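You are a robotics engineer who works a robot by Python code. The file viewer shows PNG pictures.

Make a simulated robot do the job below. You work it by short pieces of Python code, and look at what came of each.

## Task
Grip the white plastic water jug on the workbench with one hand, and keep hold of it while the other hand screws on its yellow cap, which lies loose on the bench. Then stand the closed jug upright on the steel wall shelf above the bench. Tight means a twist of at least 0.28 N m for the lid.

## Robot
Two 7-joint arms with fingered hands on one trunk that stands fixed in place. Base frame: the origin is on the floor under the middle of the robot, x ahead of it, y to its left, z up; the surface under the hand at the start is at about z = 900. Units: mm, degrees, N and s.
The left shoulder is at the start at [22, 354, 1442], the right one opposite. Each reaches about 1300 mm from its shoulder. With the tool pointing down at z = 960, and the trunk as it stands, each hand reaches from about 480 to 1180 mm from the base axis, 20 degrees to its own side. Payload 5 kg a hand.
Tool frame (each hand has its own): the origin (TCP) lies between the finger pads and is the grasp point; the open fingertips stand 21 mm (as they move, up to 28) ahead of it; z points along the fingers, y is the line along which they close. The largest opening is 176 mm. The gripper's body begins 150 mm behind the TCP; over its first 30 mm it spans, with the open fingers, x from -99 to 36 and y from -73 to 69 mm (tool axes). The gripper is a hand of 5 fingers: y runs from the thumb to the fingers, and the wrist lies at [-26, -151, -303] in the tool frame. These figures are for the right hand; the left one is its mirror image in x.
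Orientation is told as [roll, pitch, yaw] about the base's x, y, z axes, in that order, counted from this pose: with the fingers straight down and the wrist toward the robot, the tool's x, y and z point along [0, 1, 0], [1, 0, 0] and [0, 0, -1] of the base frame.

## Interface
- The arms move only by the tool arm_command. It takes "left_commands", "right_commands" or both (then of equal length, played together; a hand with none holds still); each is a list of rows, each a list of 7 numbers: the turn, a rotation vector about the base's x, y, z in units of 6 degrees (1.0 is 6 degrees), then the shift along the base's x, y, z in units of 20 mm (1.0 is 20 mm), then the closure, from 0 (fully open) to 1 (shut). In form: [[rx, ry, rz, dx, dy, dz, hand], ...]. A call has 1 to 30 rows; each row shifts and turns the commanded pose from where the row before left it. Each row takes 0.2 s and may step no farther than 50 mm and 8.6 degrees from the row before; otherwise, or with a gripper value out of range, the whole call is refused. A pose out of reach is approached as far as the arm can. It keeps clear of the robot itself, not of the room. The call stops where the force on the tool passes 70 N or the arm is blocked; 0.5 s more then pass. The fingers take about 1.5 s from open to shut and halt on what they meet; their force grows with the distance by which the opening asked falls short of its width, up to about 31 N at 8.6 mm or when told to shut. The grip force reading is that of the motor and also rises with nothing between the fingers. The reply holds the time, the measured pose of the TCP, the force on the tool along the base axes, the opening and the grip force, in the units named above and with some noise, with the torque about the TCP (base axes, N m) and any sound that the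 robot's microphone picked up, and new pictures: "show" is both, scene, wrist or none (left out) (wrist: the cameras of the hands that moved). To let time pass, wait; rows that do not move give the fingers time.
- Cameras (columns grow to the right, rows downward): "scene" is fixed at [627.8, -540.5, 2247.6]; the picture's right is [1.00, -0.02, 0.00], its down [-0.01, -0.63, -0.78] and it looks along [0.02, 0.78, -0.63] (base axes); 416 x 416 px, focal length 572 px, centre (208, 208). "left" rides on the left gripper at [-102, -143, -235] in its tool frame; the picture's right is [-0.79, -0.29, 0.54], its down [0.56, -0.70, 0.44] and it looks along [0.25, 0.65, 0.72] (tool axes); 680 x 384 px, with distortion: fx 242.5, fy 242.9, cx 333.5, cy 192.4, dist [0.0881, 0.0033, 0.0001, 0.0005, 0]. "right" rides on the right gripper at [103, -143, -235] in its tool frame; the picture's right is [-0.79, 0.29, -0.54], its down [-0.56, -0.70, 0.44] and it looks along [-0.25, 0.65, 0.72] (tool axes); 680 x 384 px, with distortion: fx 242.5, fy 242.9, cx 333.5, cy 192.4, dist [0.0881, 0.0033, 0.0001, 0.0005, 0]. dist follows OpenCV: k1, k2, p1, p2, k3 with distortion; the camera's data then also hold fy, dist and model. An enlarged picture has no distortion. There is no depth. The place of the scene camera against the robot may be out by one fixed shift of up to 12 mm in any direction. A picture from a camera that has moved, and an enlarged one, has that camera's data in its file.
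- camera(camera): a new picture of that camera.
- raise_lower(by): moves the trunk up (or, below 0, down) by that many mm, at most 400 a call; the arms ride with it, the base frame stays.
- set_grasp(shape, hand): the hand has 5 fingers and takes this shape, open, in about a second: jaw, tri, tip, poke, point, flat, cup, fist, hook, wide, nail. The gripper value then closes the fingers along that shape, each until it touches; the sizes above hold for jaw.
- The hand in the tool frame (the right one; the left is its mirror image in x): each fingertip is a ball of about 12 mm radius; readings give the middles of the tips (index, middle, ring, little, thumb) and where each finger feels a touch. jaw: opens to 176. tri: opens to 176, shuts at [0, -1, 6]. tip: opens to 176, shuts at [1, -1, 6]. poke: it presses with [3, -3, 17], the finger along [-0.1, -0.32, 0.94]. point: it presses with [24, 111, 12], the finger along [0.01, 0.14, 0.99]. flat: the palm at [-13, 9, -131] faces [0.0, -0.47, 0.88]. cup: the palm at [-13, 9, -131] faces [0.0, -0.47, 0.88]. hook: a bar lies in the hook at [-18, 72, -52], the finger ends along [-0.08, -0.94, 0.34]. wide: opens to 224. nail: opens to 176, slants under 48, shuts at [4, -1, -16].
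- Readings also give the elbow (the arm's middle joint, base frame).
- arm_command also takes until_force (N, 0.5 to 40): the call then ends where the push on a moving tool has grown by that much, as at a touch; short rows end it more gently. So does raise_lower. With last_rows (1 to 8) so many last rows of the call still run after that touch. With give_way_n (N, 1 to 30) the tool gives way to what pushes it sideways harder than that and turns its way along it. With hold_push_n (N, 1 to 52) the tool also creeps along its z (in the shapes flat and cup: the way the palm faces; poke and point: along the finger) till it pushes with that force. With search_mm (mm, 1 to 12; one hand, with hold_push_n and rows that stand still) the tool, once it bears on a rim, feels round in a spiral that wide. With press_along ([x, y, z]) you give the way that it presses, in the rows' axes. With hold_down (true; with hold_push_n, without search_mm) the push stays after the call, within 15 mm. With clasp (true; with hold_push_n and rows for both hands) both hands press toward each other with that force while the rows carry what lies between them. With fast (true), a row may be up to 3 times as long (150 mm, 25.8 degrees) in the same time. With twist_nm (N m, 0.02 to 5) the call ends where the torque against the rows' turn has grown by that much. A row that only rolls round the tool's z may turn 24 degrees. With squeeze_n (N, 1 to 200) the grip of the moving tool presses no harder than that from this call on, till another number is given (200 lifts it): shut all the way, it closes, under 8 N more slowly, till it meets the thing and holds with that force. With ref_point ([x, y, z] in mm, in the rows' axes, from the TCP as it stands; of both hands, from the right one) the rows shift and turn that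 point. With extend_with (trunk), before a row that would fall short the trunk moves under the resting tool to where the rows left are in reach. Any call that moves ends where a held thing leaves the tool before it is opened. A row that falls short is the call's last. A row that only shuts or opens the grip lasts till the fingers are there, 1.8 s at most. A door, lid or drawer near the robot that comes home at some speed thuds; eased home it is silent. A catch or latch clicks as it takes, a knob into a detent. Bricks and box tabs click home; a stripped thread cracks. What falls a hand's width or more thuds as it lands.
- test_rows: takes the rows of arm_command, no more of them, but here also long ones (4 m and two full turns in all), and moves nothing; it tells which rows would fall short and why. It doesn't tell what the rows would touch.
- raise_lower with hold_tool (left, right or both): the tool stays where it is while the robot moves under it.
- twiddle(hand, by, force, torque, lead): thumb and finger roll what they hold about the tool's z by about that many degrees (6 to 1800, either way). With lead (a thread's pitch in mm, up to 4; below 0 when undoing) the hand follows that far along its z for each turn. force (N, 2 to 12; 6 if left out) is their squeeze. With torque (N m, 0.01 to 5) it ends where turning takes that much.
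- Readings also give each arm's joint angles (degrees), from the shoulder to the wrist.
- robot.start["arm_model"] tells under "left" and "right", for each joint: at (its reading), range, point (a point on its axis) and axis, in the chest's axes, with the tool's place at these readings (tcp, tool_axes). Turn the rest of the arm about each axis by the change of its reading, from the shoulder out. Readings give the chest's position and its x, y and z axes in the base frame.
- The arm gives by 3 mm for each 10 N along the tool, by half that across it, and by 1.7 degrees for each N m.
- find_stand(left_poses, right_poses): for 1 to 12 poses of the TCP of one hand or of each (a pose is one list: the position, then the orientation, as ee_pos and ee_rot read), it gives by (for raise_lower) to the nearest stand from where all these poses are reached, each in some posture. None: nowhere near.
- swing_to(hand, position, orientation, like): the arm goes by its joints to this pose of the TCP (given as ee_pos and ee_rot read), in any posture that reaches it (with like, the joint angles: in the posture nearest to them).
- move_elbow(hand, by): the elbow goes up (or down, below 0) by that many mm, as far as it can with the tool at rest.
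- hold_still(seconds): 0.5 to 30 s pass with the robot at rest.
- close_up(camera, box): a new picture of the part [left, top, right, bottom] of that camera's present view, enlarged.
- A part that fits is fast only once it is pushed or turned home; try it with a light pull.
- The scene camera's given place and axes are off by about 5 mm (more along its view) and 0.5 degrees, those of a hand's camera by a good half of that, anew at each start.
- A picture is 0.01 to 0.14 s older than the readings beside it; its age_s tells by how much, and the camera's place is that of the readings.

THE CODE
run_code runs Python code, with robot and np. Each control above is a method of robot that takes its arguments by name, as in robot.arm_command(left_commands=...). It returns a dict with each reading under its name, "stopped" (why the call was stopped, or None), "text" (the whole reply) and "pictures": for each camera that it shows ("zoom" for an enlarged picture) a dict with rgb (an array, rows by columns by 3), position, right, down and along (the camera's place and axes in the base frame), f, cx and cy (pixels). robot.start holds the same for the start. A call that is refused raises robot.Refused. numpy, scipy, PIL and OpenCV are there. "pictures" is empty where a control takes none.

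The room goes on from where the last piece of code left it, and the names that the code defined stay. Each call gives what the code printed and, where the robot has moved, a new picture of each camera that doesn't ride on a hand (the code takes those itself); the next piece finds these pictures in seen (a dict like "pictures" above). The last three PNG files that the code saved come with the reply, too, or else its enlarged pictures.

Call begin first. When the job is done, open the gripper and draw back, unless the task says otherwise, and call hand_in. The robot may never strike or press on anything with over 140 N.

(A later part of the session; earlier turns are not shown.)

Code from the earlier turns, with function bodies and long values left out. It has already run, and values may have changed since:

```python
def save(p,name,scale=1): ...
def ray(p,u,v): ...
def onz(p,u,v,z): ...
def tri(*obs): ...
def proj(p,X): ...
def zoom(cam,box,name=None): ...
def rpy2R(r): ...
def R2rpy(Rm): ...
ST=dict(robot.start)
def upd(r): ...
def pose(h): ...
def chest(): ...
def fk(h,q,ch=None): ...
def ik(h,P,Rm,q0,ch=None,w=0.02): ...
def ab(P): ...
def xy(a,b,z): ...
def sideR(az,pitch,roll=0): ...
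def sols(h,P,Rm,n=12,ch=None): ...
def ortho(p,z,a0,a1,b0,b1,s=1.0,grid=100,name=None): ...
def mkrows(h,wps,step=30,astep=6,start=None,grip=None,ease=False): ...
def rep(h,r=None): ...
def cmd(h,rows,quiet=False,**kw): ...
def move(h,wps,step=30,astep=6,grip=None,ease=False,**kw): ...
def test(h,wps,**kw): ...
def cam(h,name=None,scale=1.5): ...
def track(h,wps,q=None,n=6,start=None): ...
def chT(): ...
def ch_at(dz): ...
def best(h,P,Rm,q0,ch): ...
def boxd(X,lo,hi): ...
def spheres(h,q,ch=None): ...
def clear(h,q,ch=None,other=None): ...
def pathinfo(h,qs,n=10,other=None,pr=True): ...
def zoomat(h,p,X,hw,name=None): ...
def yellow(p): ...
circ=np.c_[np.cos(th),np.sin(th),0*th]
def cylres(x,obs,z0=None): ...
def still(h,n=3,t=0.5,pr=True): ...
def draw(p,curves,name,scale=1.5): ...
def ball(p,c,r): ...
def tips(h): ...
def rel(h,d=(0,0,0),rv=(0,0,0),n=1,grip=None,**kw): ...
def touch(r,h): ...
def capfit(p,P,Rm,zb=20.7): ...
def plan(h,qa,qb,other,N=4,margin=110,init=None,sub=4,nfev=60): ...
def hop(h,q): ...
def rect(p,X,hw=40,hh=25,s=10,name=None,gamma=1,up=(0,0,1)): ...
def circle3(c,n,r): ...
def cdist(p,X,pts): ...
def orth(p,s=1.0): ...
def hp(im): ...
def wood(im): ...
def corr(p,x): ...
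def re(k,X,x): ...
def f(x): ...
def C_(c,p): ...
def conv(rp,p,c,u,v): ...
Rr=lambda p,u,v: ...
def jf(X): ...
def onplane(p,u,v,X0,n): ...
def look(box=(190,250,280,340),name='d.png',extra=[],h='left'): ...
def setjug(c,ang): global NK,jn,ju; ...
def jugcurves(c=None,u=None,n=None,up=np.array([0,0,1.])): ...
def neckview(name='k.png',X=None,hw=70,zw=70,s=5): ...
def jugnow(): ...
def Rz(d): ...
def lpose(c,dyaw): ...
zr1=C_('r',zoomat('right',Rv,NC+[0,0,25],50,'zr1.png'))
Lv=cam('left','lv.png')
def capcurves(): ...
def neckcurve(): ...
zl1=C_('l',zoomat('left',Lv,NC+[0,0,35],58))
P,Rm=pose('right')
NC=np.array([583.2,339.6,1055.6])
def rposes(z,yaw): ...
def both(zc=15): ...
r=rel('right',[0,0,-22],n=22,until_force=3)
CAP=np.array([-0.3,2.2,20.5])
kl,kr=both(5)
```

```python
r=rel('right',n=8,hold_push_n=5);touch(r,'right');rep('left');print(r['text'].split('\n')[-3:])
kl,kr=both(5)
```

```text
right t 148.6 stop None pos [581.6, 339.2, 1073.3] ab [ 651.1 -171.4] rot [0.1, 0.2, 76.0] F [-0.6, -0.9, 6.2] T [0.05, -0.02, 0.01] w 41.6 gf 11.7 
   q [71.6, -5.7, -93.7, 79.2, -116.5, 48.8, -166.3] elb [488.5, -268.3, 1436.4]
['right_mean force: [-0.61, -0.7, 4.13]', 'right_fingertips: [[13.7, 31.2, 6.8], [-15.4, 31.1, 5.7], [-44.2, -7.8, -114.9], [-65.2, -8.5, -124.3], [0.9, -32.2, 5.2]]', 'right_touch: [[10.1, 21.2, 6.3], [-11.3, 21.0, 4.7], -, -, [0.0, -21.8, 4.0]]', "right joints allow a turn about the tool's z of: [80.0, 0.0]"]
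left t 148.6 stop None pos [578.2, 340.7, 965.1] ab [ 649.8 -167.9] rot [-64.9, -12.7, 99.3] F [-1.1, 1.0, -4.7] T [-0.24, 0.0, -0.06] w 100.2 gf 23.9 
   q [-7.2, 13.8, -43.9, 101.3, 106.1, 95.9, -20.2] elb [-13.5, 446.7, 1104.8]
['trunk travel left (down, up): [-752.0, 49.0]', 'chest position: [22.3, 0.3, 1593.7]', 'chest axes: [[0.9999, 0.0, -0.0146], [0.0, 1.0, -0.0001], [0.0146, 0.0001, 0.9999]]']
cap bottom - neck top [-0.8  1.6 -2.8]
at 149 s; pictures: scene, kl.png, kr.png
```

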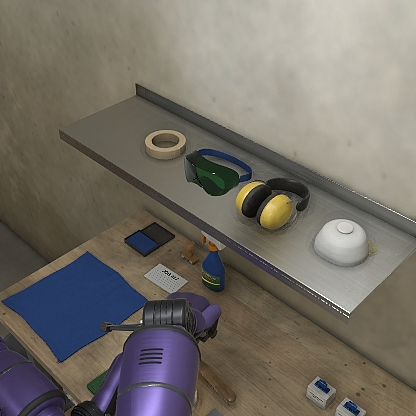

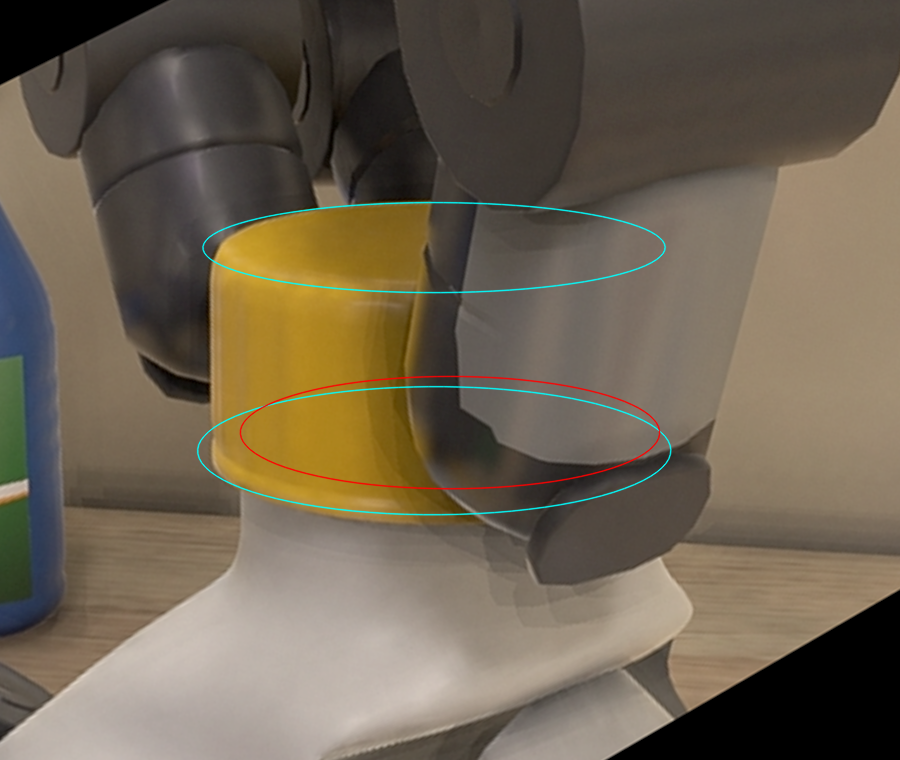

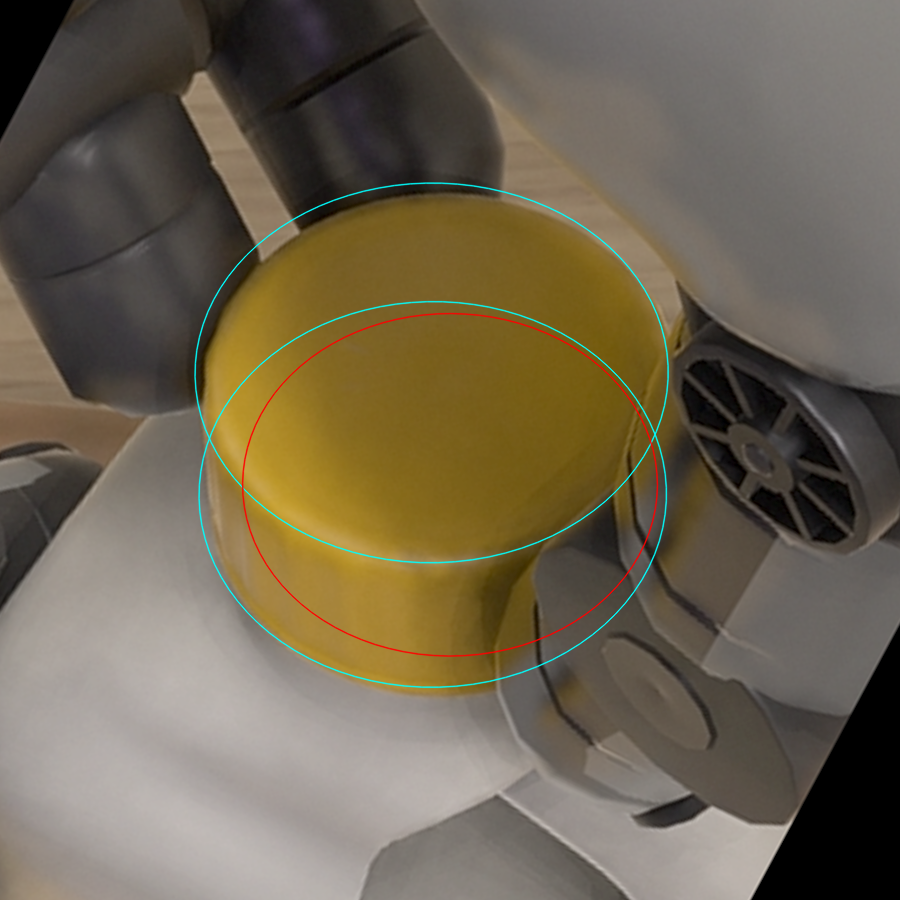

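```python
def brief(r):
    print('t',r['time'],'| R',r['right_ee_pos'],r['right_ee_rot'],'F',r['right_contact_force'],'T',r['right_torque'],'w',r['right_grip_width'],r['right_gripper_force'],'| L',r['left_ee_pos'],r['left_ee_rot'],r['left_contact_force'],r['left_torque'],r['left_grip_width'],'|',r['stopped'])
    ex=[l for l in r['text'].split('\n') if ':' not in l or 'sound' in l or 'heard' in l or 'micro' in l]
    if ex: print('   ',ex)
def turn(deg,step=4,push=5,twist=0.3,**kw):
    P,Rm=pose('right');n=int(np.ceil(abs(deg)/step))
    k=dict(kw)
    if push: k['hold_push_n']=push
    if twist: k['twist_nm']=twist
    r=rel('right',rv=[0,0,deg],n=n,quiet=True,ref_point=list(map(float,Rm@[-0.4,1.0,0])),**k);brief(r);return r
r=rel('right',n=2,squeeze_n=18,quiet=True);brief(r)
for i in range(3):
    r=turn(-24)
    if r['stopped']: break
touch(r,'right')
kl,kr=both(5)
```

```text
t 149.3 | R [581.8, 338.9, 1073.4] [0.1, 0.2, 75.9] F [0.0, -2.3, 5.9] T [0.02, -0.03, 0.0] w 40.2 17.7 | L [578.3, 340.7, 965.1] [-64.9, -12.7, 99.3] [-1.8, 0.3, -5.6] [-0.16, 0.03, -0.04] 100.2 | None
t 150.9 | R [581.7, 339.5, 1073.1] [0.6, 0.0, 51.8] F [0.5, 0.4, 4.5] T [0.06, -0.17, 0.01] w 40.6 18.2 | L [579.2, 341.1, 964.5] [-64.9, -12.9, 99.3] [0.5, -0.2, -7.1] [-0.1, -0.04, -0.01] 100.2 | None
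t 152.5 | R [582.2, 339.3, 1071.5] [0.5, 0.2, 27.9] F [0.2, 0.6, 5.4] T [0.02, -0.1, 0.07] w 40.6 18.0 | L [579.2, 341.0, 964.4] [-64.9, -12.9, 99.3] [0.1, 0.4, -7.0] [-0.15, 0.03, -0.02] 100.2 | None
t 154.1 | R [582.2, 339.7, 1071.1] [0.6, 0.1, 4.2] F [0.3, -1.6, 6.1] T [-0.01, -0.06, 0.03] w 40.7 18.4 | L [579.1, 341.1, 964.5] [-64.9, -12.8, 99.3] [0.2, 0.9, -6.7] [-0.1, 0.02, -0.07] 100.2 | None
['right_fingertips: [[14.8, 30.9, 6.3], [-15.4, 31.1, 5.7], [-44.2, -7.8, -114.9], [-65.2, -8.5, -124.3], [1.7, -32.9, 4.7]]', 'right_touch: [[10.0, 21.9, 6.4], [-11.8, 21.5, 6.2], -, -, [0.5, -22.2, 4.1]]', "right joints allow a turn about the tool's z of: [0.0, -70.0]"]
cap bottom - neck top [ 1.2  0.2 -5. ]
at 154 s; pictures: scene, kl.png, kr.png
```

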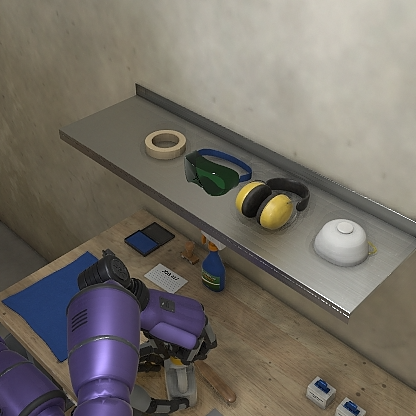

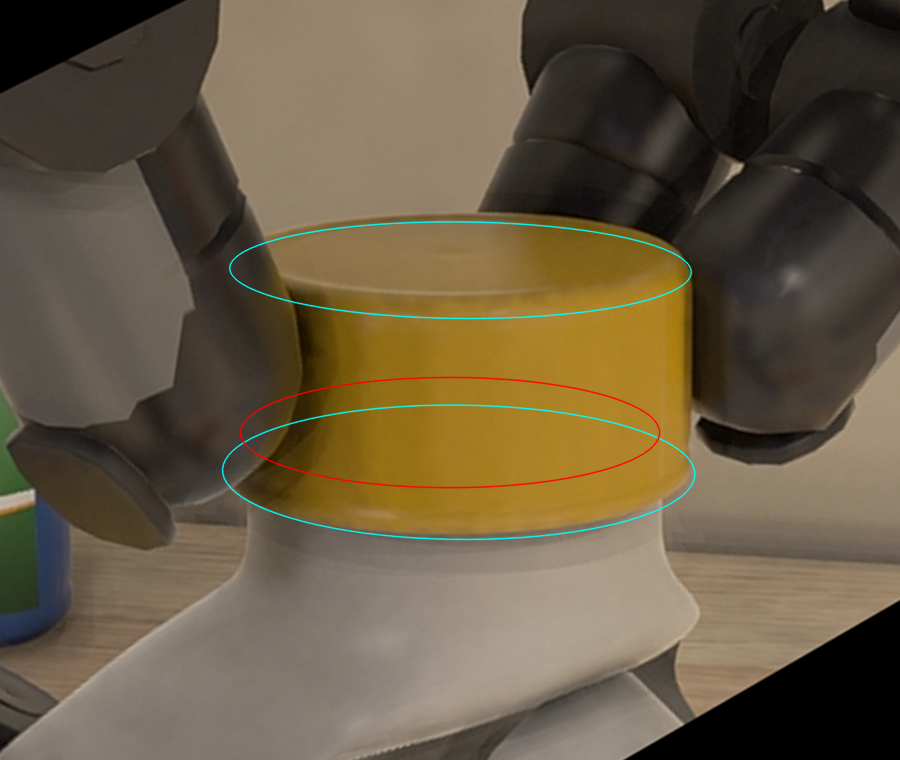

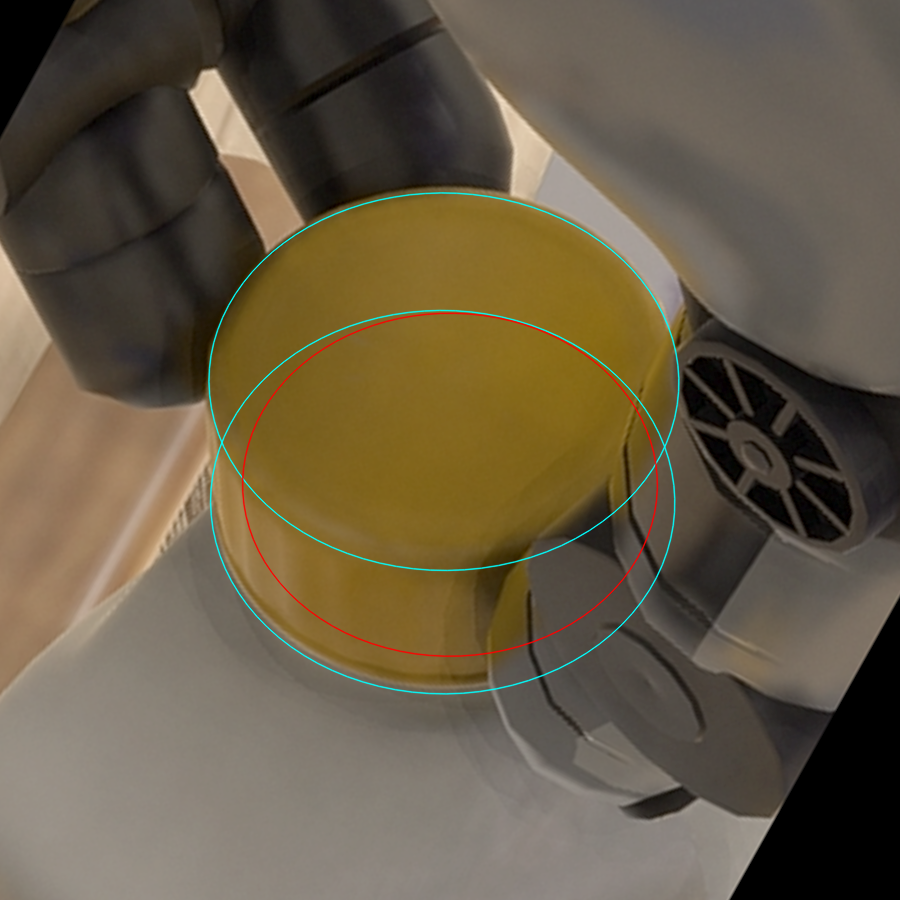

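```python
LOG=[]
def regrip(sq=18,yaw=76,zoff=0):
    P,Rm=pose('right');ctr=P+Rm@[-0.4,0.8,0]
    r=rel('right',[0,0,1.5],n=1,quiet=True)
    r=rel('right',grip=0.65,n=2,quiet=True);brief(r)
    R2=rpy2R([0,0,yaw]);tgt=np.r_[ctr[:2],P[2]+zoff+0.3]-R2@[-0.4,0.8,0]
    r=move('right',[(tgt,R2)],astep=8,quiet=True);brief(r)
    P1,_=pose('right')
    if np.linalg.norm(P1-tgt)>1.2: r=move('right',[(tgt,R2)],quiet=True);brief(r)
    r=rel('right',grip=1,n=3,squeeze_n=7,quiet=True)
    r=rel('right',grip=1,n=2,squeeze_n=sq,quiet=True);brief(r);touch(r,'right')
    return r
def stroke(twist=0.3,total=72,seg=24):
    y0=ST['right_ee_rot'][2]
    for i in range(int(total/seg)):
        r=turn(-seg,twist=twist)
        if r['stopped']: break
    LOG.append(y0-ST['right_ee_rot'][2]);print('turned',LOG,sum(LOG));return r
LOG.append(72)
regrip()
kl,kr=both(5)
```

```text
t 156.2 | R [580.3, 337.7, 1071.7] [0.3, 0.2, 4.0] F [-0.7, 0.6, -0.5] T [0.01, 0.0, -0.01] w 63.4 0.0 | L [579.2, 341.1, 964.5] [-64.9, -13.0, 99.3] [-0.3, -0.1, -5.4] [0.04, 0.11, -0.04] 100.2 | None
t 158.6 | R [584.4, 339.6, 1070.4] [-0.3, 0.5, 76.4] F [-0.3, -0.4, 0.3] T [-0.01, 0.09, -0.03] w 63.7 0.1 | L [579.2, 341.0, 964.5] [-65.0, -13.0, 99.4] [0.5, -1.0, -6.5] [0.03, 0.06, -0.01] 100.2 | None
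t 159.3 | R [582.0, 339.4, 1071.9] [0.0, -0.6, 75.5] F [-0.1, -0.8, 0.1] T [-0.02, -0.01, -0.01] w 63.7 0.0 | L [579.3, 341.0, 964.5] [-65.0, -13.0, 99.4] [0.6, -0.1, -6.2] [-0.03, 0.06, 0.03] 100.2 | None
t 162.4 | R [582.0, 339.8, 1071.8] [0.1, -0.5, 75.6] F [0.0, -0.2, -0.5] T [-0.02, -0.02, 0.01] w 37.9 12.3 | L [579.3, 341.0, 964.6] [-65.0, -12.9, 99.4] [0.8, -0.3, -4.9] [-0.07, 0.05, -0.03] 100.2 | None
['right_mean force: [-0.38, 0.5, -0.07]', 'right_fingertips: [[16.4, 27.8, 7.4], [-14.9, 30.7, 6.1], [-42.9, -9.3, -114.3], [-65.5, -10.1, -123.2], [-0.2, -35.2, 5.7]]', 'right_touch: [[10.9, 20.9, 7.1], [-12.0, 20.9, 5.9], -, -, [1.0, -24.0, 5.8]]', "right joints allow a turn about the tool's z of: [80.0, 0.0]"]
cap bottom - neck top [-0.4  2.4 -4.3]
at 162 s; pictures: scene, kl.png, kr.png
```

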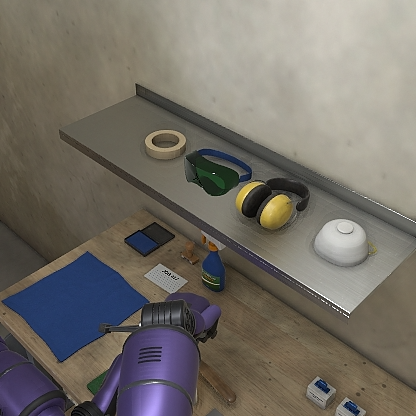

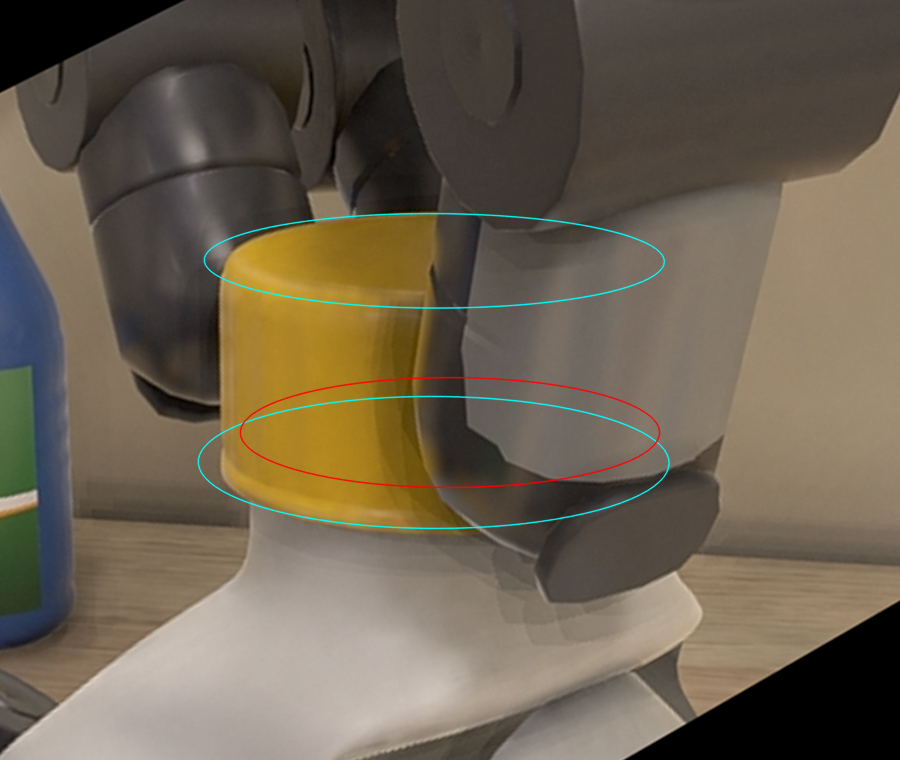

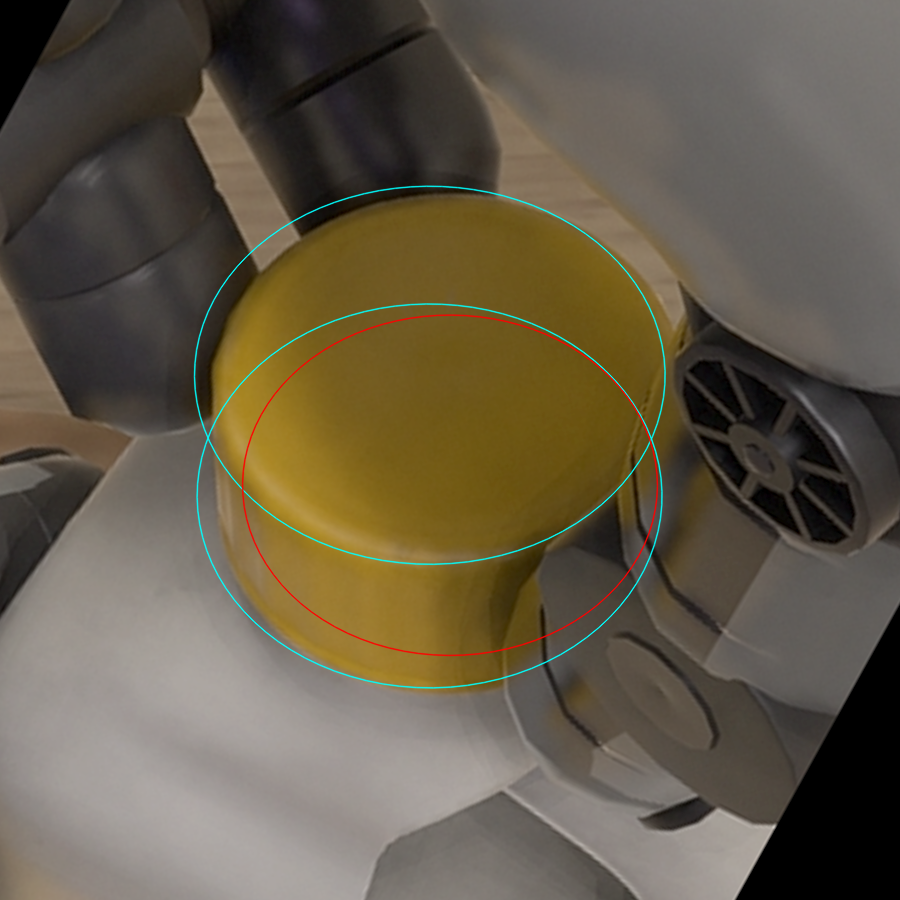

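```python
import re as _re
def capctr():
    l=[l for l in ST['text'].split('\n') if l.startswith('right_touch')]
    if not l: return np.array([0,0.,0])
    pts=np.array([[float(v) for v in m.split(',')] for m in _re.findall(r'\[([-\d., ]+)\]',l[0].replace('[-, ','[ '))  if m.count(',')==2])
    if len(pts)<3: return np.array([0,0.,0])
    return np.array([0,np.clip((pts[:2,1].mean()+pts[2,1])/2+1.3,-2,2),0])
def turn(deg,step=4,push=5,twist=0.3,**kw):
    P,Rm=pose('right');n=int(np.ceil(abs(deg)/step))
    k=dict(kw)
    if push: k['hold_push_n']=push
    if twist: k['twist_nm']=twist
    r=rel('right',rv=[0,0,deg],n=n,quiet=True,ref_point=list(map(float,Rm@capctr())),**k);brief(r);return r
def regrip(sq=18,yaw=76,zoff=0,ldz=0):
    P,Rm=pose('right');ctr=P+Rm@capctr()
    r=rel('right',[0,0,1.5],n=1,quiet=True)
    r=rel('right',grip=0.65,n=2,quiet=True);brief(r)
    if ldz: r=rel('left',[0,0,ldz],n=2,quiet=True);brief(r)
    R2=rpy2R([0,0,yaw]);tgt=np.r_[ctr[:2],P[2]+zoff+0.3]-R2@[0,0.5,0]
    r=move('right',[(tgt,R2)],astep=8,quiet=True)
    P1,_=pose('right')
    if np.linalg.norm(P1-tgt)>1.5: r=rel('right',(tgt-P1)*.7,quiet=True)
    r=rel('right',grip=1,n=3,squeeze_n=8,quiet=True)
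    r=rel('right',grip=1,n=3,squeeze_n=sq,quiet=True);brief(r);touch(r,'right')
    return r
r=stroke()
if not r['stopped']:
    regrip(ldz=-1.2);r=stroke()
kl,kr=both(5)
```

```text
t 164.0 | R [583.5, 340.3, 1071.0] [0.7, -0.6, 51.4] F [0.1, 0.8, 5.1] T [0.03, 0.03, -0.01] w 39.2 18.5 | L [579.3, 341.0, 964.6] [-65.0, -12.8, 99.3] [0.1, -0.6, -5.4] [-0.11, 0.06, -0.02] 100.2 | None
t 165.6 | R [583.7, 340.6, 1070.6] [1.0, -0.6, 27.8] F [0.0, 0.2, 6.8] T [-0.09, -0.02, 0.02] w 39.3 17.9 | L [579.1, 340.8, 964.6] [-65.0, -12.8, 99.3] [0.1, -0.2, -5.4] [-0.14, 0.03, -0.05] 100.2 | None
t 167.2 | R [583.6, 340.2, 1070.6] [0.7, -0.4, 3.9] F [0.7, 2.7, 4.5] T [-0.03, -0.11, 0.0] w 39.2 18.0 | L [578.8, 340.7, 964.9] [-65.0, -12.8, 99.3] [-0.3, -1.8, -5.3] [-0.06, -0.04, 0.0] 100.1 | None
turned [72, 71.69999999999999] 143.7
t 169.2 | R [581.3, 338.9, 1068.6] [0.2, -0.3, 3.8] F [-0.6, 0.3, -0.7] T [-0.01, -0.04, 0.02] w 62.7 0.0 | L [579.4, 340.9, 964.7] [-65.0, -12.7, 99.4] [1.5, -0.6, -4.9] [-0.11, 0.01, 0.04] 98.9 | None
t 169.8 | R [581.1, 339.0, 1068.5] [0.2, -0.3, 3.8] F [-0.4, 0.2, -0.1] T [0.0, 0.01, 0.04] w 62.7 0.0 | L [579.3, 340.7, 964.4] [-65.1, -12.7, 99.5] [0.7, 0.3, -3.1] [-0.13, -0.01, 0.01] 98.9 | None
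t 175.6 | R [584.1, 339.6, 1069.4] [0.1, 0.0, 75.9] F [0.5, -0.3, 0.2] T [-0.03, -0.03, 0.03] w 38.8 17.9 | L [579.0, 340.4, 963.5] [-64.9, -13.0, 99.2] [0.6, 0.2, -4.0] [-0.03, 0.04, -0.06] 99.0 | None
['right_mean force: [0.09, 0.05, 0.16]', 'right_fingertips: [[16.2, 29.6, 5.3], [-14.7, 29.1, 6.7], [-44.0, -7.5, -114.3], [-65.1, -9.2, -122.5], [-0.2, -34.9, 4.5]]', 'right_touch: [[10.1, 20.4, 7.0], [-11.3, 19.8, 7.5], -, -, [0.9, -25.0, 5.2]]', "right joints allow a turn about the tool's z of: [70.0, 0.0]"]
t 177.4 | R [583.5, 338.9, 1069.4] [-0.1, -0.3, 51.6] F [0.6, 0.2, 6.4] T [-0.05, 0.04, 0.05] w 38.8 18.2 | L [579.1, 340.7, 963.6] [-64.9, -12.9, 99.2] [0.6, 0.3, -2.6] [-0.07, 0.05, -0.06] 99.0 | None
t 179.0 | R [583.5, 339.0, 1069.1] [0.5, -0.1, 28.1] F [1.0, -2.8, 5.1] T [-0.03, -0.03, -0.01] w 38.8 17.7 | L [579.0, 340.8, 963.5] [-64.9, -12.9, 99.2] [-0.2, 0.7, -0.5] [-0.15, 0.0, 0.0] 99.0 | None
t 180.5 | R [583.8, 338.5, 1068.9] [0.4, 0.2, 4.2] F [0.8, -1.9, 4.0] T [0.05, 0.04, 0.0] w 38.8 18.0 | L [579.0, 340.9, 963.5] [-64.9, -12.8, 99.4] [-0.6, 1.6, -1.2] [-0.18, -0.03, -0.04] 99.0 | None
turned [72, 71.69999999999999, 71.7] 215.39999999999998
cap bottom - neck top [ 2.7 -1.1 -7.2]
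at 181 s; pictures: scene, kl.png, kr.png
```

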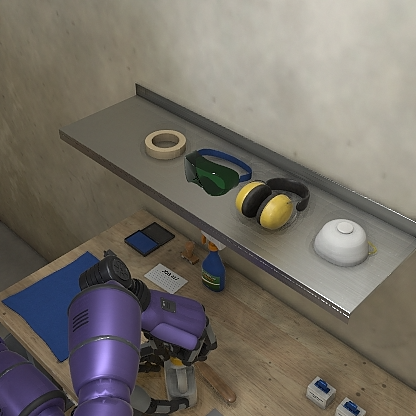

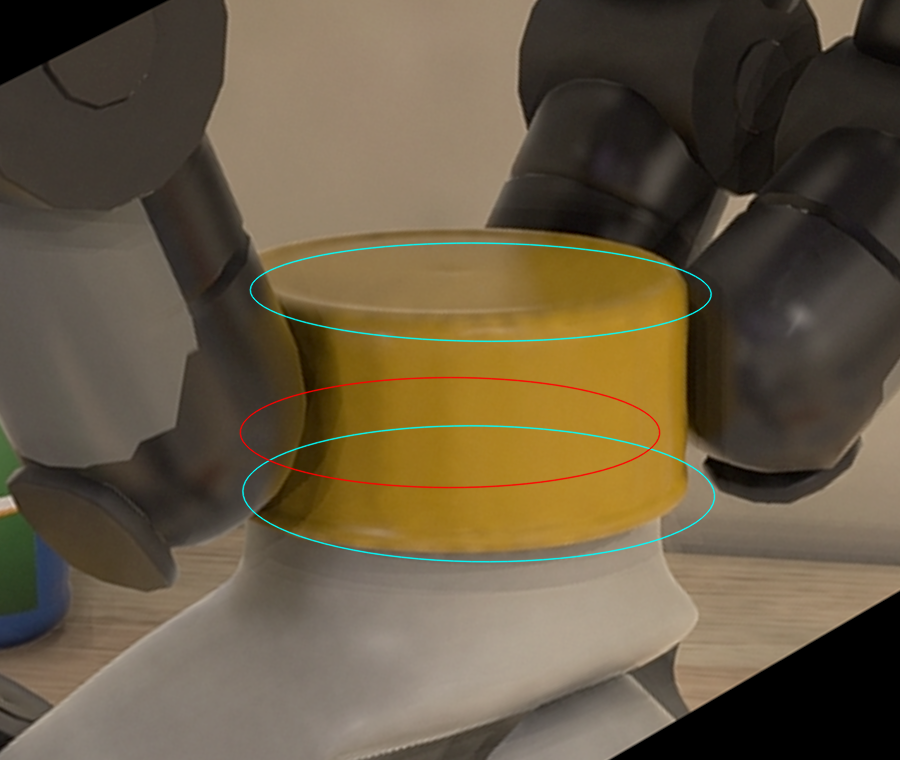

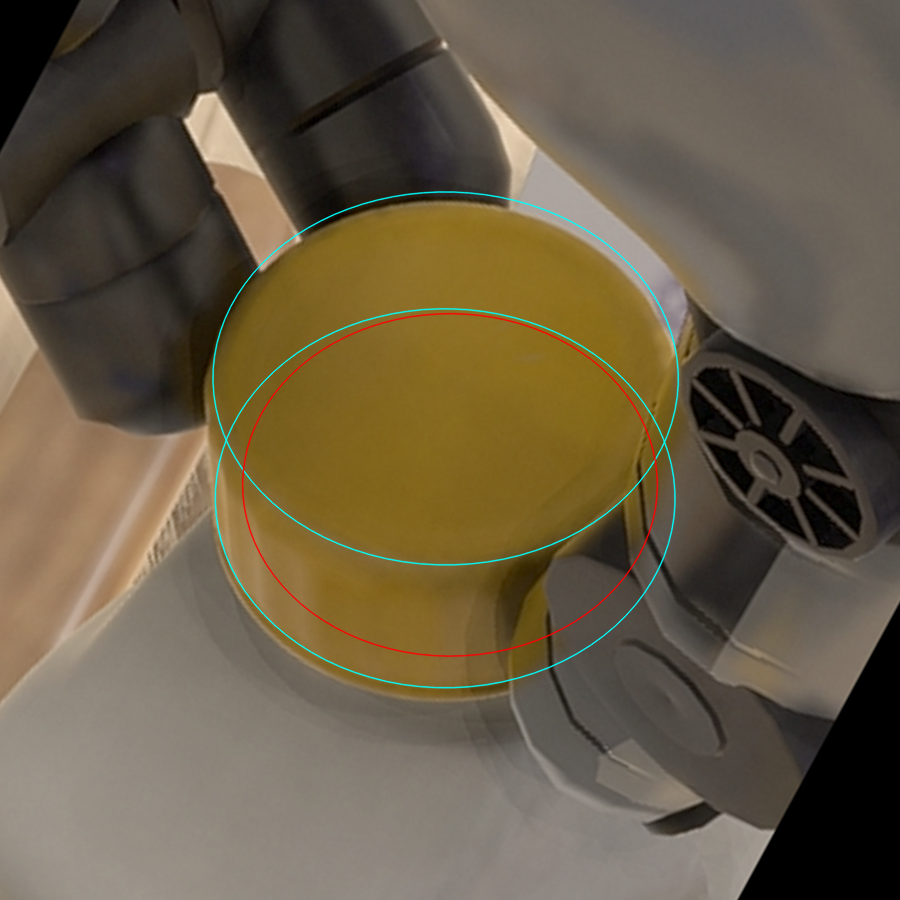

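```python
for k in range(3):
    regrip(sq=24,zoff=0.3);r=stroke()
    if r['stopped']: break
kl,kr=both(5)
```

```text
t 182.5 | R [583.2, 338.3, 1066.8] [-0.1, 0.2, 3.9] F [-0.4, -0.1, 0.0] T [0.04, 0.01, -0.01] w 62.7 0.1 | L [579.1, 340.8, 963.5] [-64.9, -12.8, 99.4] [-0.2, 0.1, -0.7] [-0.15, -0.03, -0.03] 99.0 | None
t 188.3 | R [582.5, 338.0, 1069.5] [0.1, -0.5, 75.7] F [0.4, 0.3, -0.8] T [0.06, 0.01, -0.01] w 40.7 23.7 | L [579.1, 340.7, 963.6] [-64.9, -12.8, 99.4] [-0.1, 0.4, -0.8] [-0.2, -0.03, -0.03] 98.9 | None
['right_mean force: [0.28, 0.39, 0.2]', 'right_fingertips: [[14.8, 30.8, 6.3], [-15.3, 31.5, 6.0], [-43.5, -8.1, -113.6], [-64.6, -10.3, -123.4], [-0.2, -33.5, 5.7]]', 'right_touch: [[9.6, 21.9, 6.7], [-10.2, 23.1, 6.1], -, -, [-1.2, -22.8, 4.2]]', "right joints allow a turn about the tool's z of: [80.0, 0.0]"]
t 189.9 | R [581.1, 337.4, 1070.0] [0.5, -0.7, 51.7] F [0.9, -0.3, 4.3] T [0.03, 0.01, 0.01] w 40.1 23.8 | L [579.3, 340.7, 963.5] [-65.0, -12.7, 99.3] [1.0, 0.9, -1.4] [-0.22, -0.03, -0.09] 98.9 | None
t 191.5 | R [581.3, 339.7, 1068.3] [0.6, -0.7, 28.1] F [0.5, 0.9, 3.7] T [0.02, -0.13, 0.25] w 39.9 23.8 | L [579.4, 339.5, 963.9] [-65.1, -12.7, 99.0] [0.7, 0.0, -0.5] [-0.26, 0.07, -0.19] 98.9 | None
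t 193.3 | R [582.1, 339.2, 1067.9] [0.6, -0.4, 8.1] F [-0.6, -1.4, -0.2] T [0.06, 0.01, 0.6] w 39.1 24.1 | L [580.0, 338.8, 965.8] [-64.3, -12.0, 97.0] [1.9, 1.9, -4.1] [-0.2, 0.08, -0.58] 98.9 | stopped in row 6 (right hand): the torque grew by the amount asked; the commanded pose is now the measured one
turned [72, 71.69999999999999, 71.7, 67.60000000000001] 283.0
cap bottom - neck top [ 1.2 -0.2 -8.2]
at 193 s; pictures: scene, kl.png, kr.png
```

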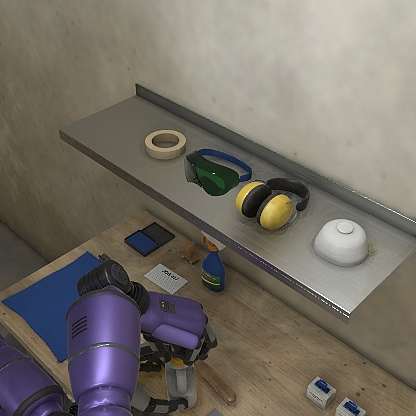

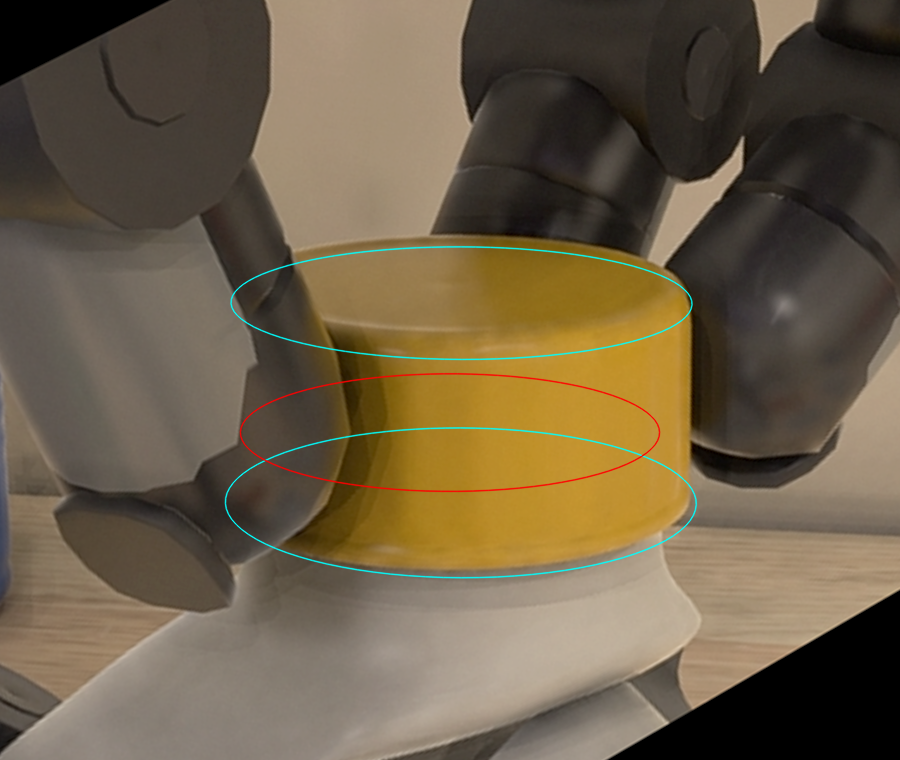

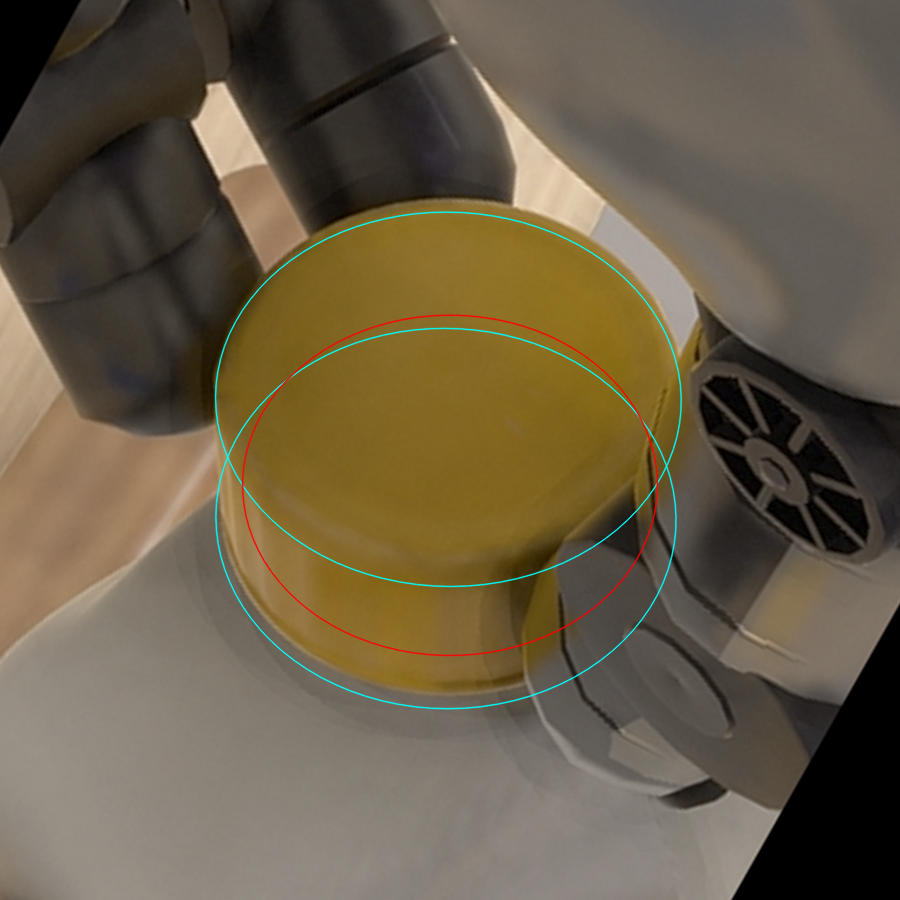

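```python
r=upd(robot.hold_still(seconds=0.6));print(r['text'])
r=turn(4,step=2,push=0,twist=0)
regrip(sq=24,yaw=50,zoff=2.5)
for i in range(8):
    r=turn(-1.5,step=1.5,push=0,twist=0)
    if r['right_torque'][2]>0.36: break
r=upd(robot.hold_still(seconds=0.6));brief(r);touch(r,'right')
kl,kr=both(5)
```

```text
time: 193.9
left_ee_pos: [579.7, 338.6, 965.7]
left_ee_rot: [-64.4, -12.0, 97.2]
left_contact_force: [0.4, 2.2, -5.8]
left_mean force: [0.77, 2.43, -4.3]
left_torque: [-0.22, 0.09, -0.64]
left_grip_width: 98.9
left_gripper_force: 24.1
left_shape: jaw
left_fingertips: [[-9.5, 64.4, 7.1], [18.6, 59.4, 8.7], [47.9, 55.4, 0.7], [74.9, 58.8, -20.8], [1.7, -66.4, 4.9]]
left_touch: [[-12.5, 54.7, 6.9], [16.3, 50.3, 6.9], -, -, [3.5, -56.3, 5.4]]
left_joint angles: [-7.8, 15.0, -44.1, 103.0, 107.1, 94.3, -20.8]
left_elbow: [-18.8, 463.4, 1106.0]
right_ee_pos: [581.9, 339.1, 1067.8]
right_ee_rot: [0.6, -0.3, 8.1]
right_contact_force: [-0.8, -1.5, 0.0]
right_mean force: [-0.44, -1.32, 0.06]
right_torque: [0.06, -0.08, 0.66]
right_grip_width: 39.1
right_gripper_force: 23.9
right_shape: tri
right_fingertips: [[16.0, 29.4, 6.0], [-15.6, 31.2, 6.0], [-43.5, -8.1, -113.6], [-64.6, -10.3, -123.4], [-3.1, -32.4, 4.0]]
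right_touch: [[11.7, 21.1, 5.7], [-11.4, 22.2, 5.7], -, -, [-3.1, -22.5, 5.0]]
right_joint angles: [64.6, -17.0, -92.9, 79.8, -152.8, 89.4, -90.5]
right_elbow: [442.9, -174.7, 1389.6]
trunk travel left (down, up): [-750.0, 51.0]
chest position: [23.4, 0.5, 1590.8]
chest axes: [[0.9999, 0.0, -0.0148], [0.0, 1.0, -0.0003], [0.0148, 0.0003, 0.9999]]
t 194.7 | R [582.1, 338.9, 1068.2] [0.5, -0.3, 11.9] F [-0.4, -3.3, 1.5] T [0.03, 0.01, 0.53] w 38.8 23.6 | L [579.6, 339.0, 965.6] [-64.5, -12.2, 97.2] [-0.2, 3.0, -4.5] [-0.19, 0.12, -0.55] 99.1 | None
t 196.8 | R [581.2, 339.2, 1069.9] [0.4, -0.3, 11.1] F [0.6, 0.6, -0.2] T [0.02, -0.05, -0.01] w 62.5 0.0 | L [578.9, 337.8, 964.4] [-64.7, -12.5, 98.3] [0.2, 0.2, -8.4] [-0.03, 0.02, 0.02] 99.2 | None
t 201.9 | R [583.5, 338.9, 1070.5] [0.1, -0.3, 50.2] F [0.4, 1.4, -0.6] T [0.05, -0.08, 0.02] w 38.5 16.9 | L [578.8, 337.5, 964.9] [-64.7, -12.6, 98.1] [0.3, -0.7, -5.2] [0.12, 0.06, -0.07] 99.0 | None
['right_mean force: [-0.24, 0.61, 0.01]', 'right_fingertips: [[14.7, 27.1, 6.8], [-15.7, 30.1, 6.1], [-42.8, -8.0, -114.3], [-64.5, -9.3, -123.7], [-0.6, -35.7, 5.1]]', 'right_touch: [[8.4, 17.8, 6.2], [-12.9, 20.1, 6.0], -, -, [-0.2, -25.8, 5.2]]', "right joints allow a turn about the tool's z of: [50.0, -30.0]"]
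t 202.5 | R [582.4, 338.8, 1070.1] [0.1, -0.3, 48.6] F [-1.0, 1.6, -0.1] T [-0.06, 0.07, 0.07] w 37.7 24.3 | L [579.0, 337.6, 964.9] [-64.6, -12.7, 98.1] [2.1, 0.0, -5.5] [0.11, 0.04, -0.1] 99.0 | None
t 203.2 | R [582.1, 338.7, 1070.6] [0.3, -0.3, 47.5] F [-1.2, 1.8, 0.3] T [0.01, -0.04, 0.13] w 36.3 21.7 | L [578.8, 337.5, 964.9] [-64.6, -12.7, 98.0] [1.7, -1.3, -4.5] [0.09, 0.08, -0.13] 99.0 | None
t 203.8 | R [584.3, 337.4, 1070.0] [0.3, -0.4, 46.0] F [-0.9, 2.7, -0.1] T [0.08, -0.05, 0.21] w 36.1 23.4 | L [579.6, 338.5, 966.2] [-64.6, -12.6, 98.0] [1.4, -2.0, -4.7] [0.16, 0.15, -0.17] 99.0 | None
t 204.5 | R [583.8, 337.6, 1070.1] [0.1, -0.2, 44.4] F [-0.6, 2.9, 0.7] T [0.08, -0.13, 0.26] w 36.1 24.2 | L [579.4, 338.5, 966.2] [-64.6, -12.7, 97.8] [0.7, -2.2, -5.1] [0.18, 0.12, -0.26] 99.0 | None
t 205.2 | R [583.8, 337.7, 1069.9] [0.2, -0.3, 42.9] F [-0.6, 2.1, -0.6] T [-0.03, 0.05, 0.39] w 36.3 23.9 | L [579.5, 338.3, 966.1] [-64.6, -12.8, 97.6] [0.3, -1.5, -4.6] [0.13, 0.13, -0.36] 99.0 | None
t 205.8 | R [582.7, 338.4, 1070.6] [0.2, -0.1, 43.0] F [-0.4, 2.8, -0.6] T [0.14, -0.07, 0.43] w 36.4 24.1 | L [579.4, 338.4, 966.0] [-64.6, -12.6, 97.5] [1.0, -2.4, -5.5] [0.12, 0.12, -0.41] 99.0 | None
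['right_mean force: [-0.47, 1.97, -0.12]', 'right_fingertips: [[15.6, 26.6, 7.4], [-15.4, 30.4, 7.3], [-43.4, -6.5, -115.0], [-65.8, -8.7, -123.6], [-1.9, -35.6, 4.3]]', 'right_touch: [[8.7, 19.9, 7.1], [-11.9, 21.1, 6.7], -, -, [-2.9, -25.0, 4.1]]']
cap bottom - neck top [ 1.3  0.2 -5.5]
at 206 s; pictures: scene, kl.png, kr.png
```

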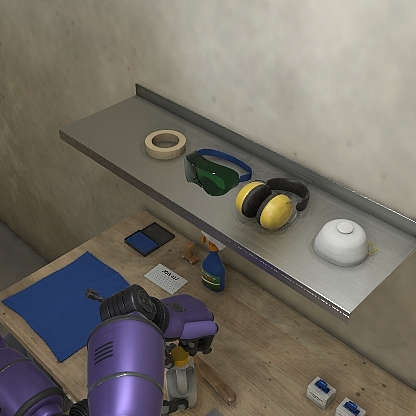

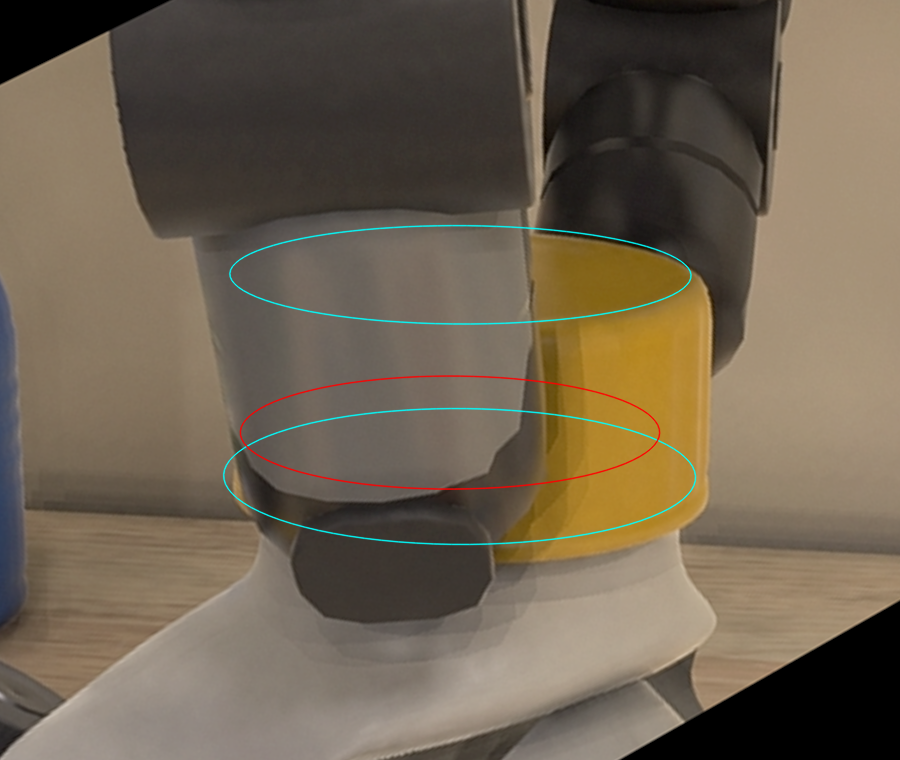

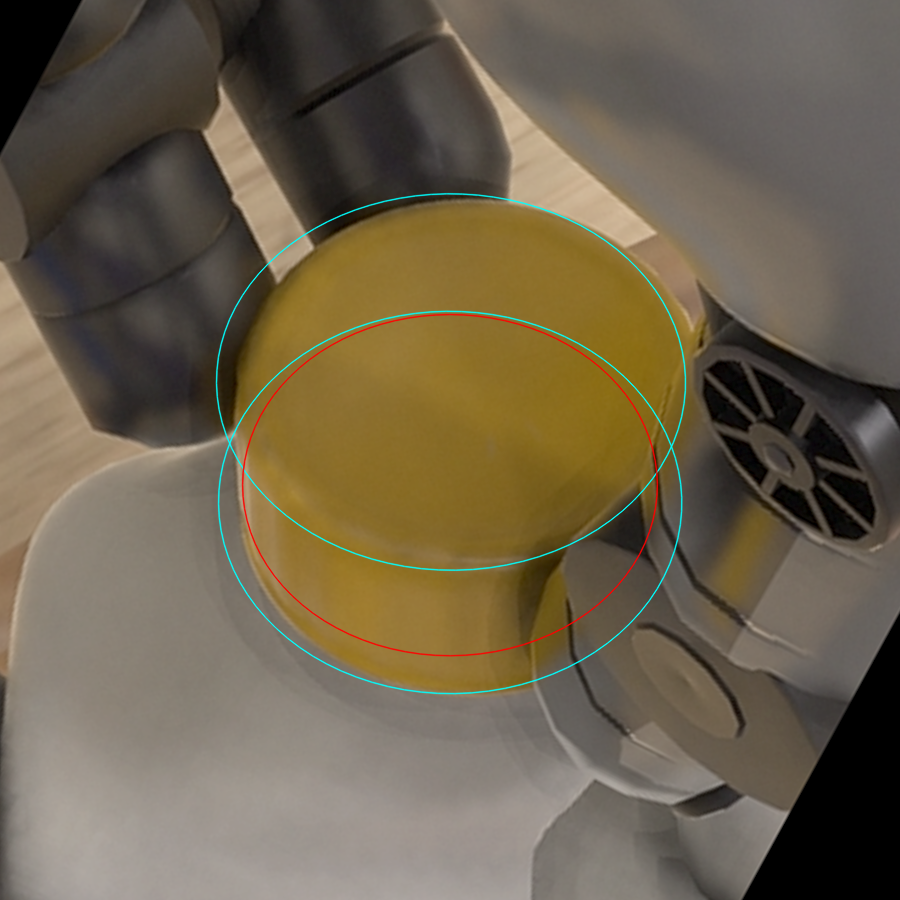

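```python
r=turn(3,step=3,push=0,twist=0)
r=rel('right',grip=0.6,n=3,quiet=True);brief(r)
r=rel('right',[0,0,70],n=5,quiet=True);brief(r)
r=move('right',[(NC+[60,-170,190],rpy2R([0,0,35])),([640,-380,1280],rpy2R([0,0,0]))],step=30)
m=still('left',1);touch(ST,'left')
c,u,n,up=jugnow();print(c,np.degrees(up))
p,k=neckview(None,c+up*110);draw(k,jugcurves(c,u,n,up),'k.png',1.3)
z=look((130,316,230,416),'d1.png',jugcurves(c,u,n,up))
zsh=C_('s',zoom('scene',[45,70,205,230]));save(zsh,'sh.png',2.4)
```

```text
t 206.3 | R [583.5, 338.3, 1070.7] [0.1, -0.3, 46.0] F [-0.8, 1.8, 0.0] T [0.13, -0.01, 0.27] w 36.7 23.9 | L [579.6, 338.3, 966.0] [-64.7, -12.6, 97.6] [1.1, -3.0, -4.9] [0.13, 0.07, -0.27] 99.0 | None
t 208.0 | R [583.5, 336.6, 1071.7] [0.2, -0.2, 45.3] F [-0.3, -0.4, -0.2] T [0.01, 0.03, -0.02] w 70.6 0.0 | L [579.4, 337.6, 965.3] [-64.6, -12.5, 98.2] [-0.3, -0.1, -8.2] [0.04, 0.04, 0.04] 99.1 | None
t 209.6 | R [584.4, 339.6, 1142.9] [0.3, -0.2, 45.3] F [0.0, 0.2, 0.3] T [-0.09, 0.03, 0.03] w 70.6 0.0 | L [579.5, 337.7, 965.4] [-64.6, -12.5, 98.2] [-0.1, -0.2, -7.1] [0.02, 0.02, -0.01] 99.0 | None
right t 215.3 stop None pos [638.9, -382.4, 1279.7] ab [ 181.4 -722.2] rot [-0.2, 0.1, 0.5] F [0.4, 1.4, 0.4] T [-0.09, 0.0, -0.02] w 70.6 gf 0.1 
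   q [76.3, 68.6, -75.1, 133.4, -126.2, 78.4, -114.4] elb [234.3, -803.8, 1554.3]
[[579.2  337.4  965.7  -64.7  -12.3   98.2   -0.4    0.6   -5.6   -0.1   -0.02  -0.01]]
['left_mean force: [-0.11, -0.18, -6.56]', 'left_fingertips: [[-9.5, 64.4, 7.1], [18.9, 58.1, 7.0], [47.9, 55.4, 0.7], [74.9, 58.8, -20.8], [-0.7, -68.4, 5.0]]', 'left_touch: [[-12.1, 55.4, 7.1], [17.6, 48.0, 6.5], -, -, [1.5, -56.8, 5.3]]']
[583.6 336.6 901.4] [ 0.4  1.4 57.3]
at 216 s; pictures: scene, k.png, d1.png, sh.png
```

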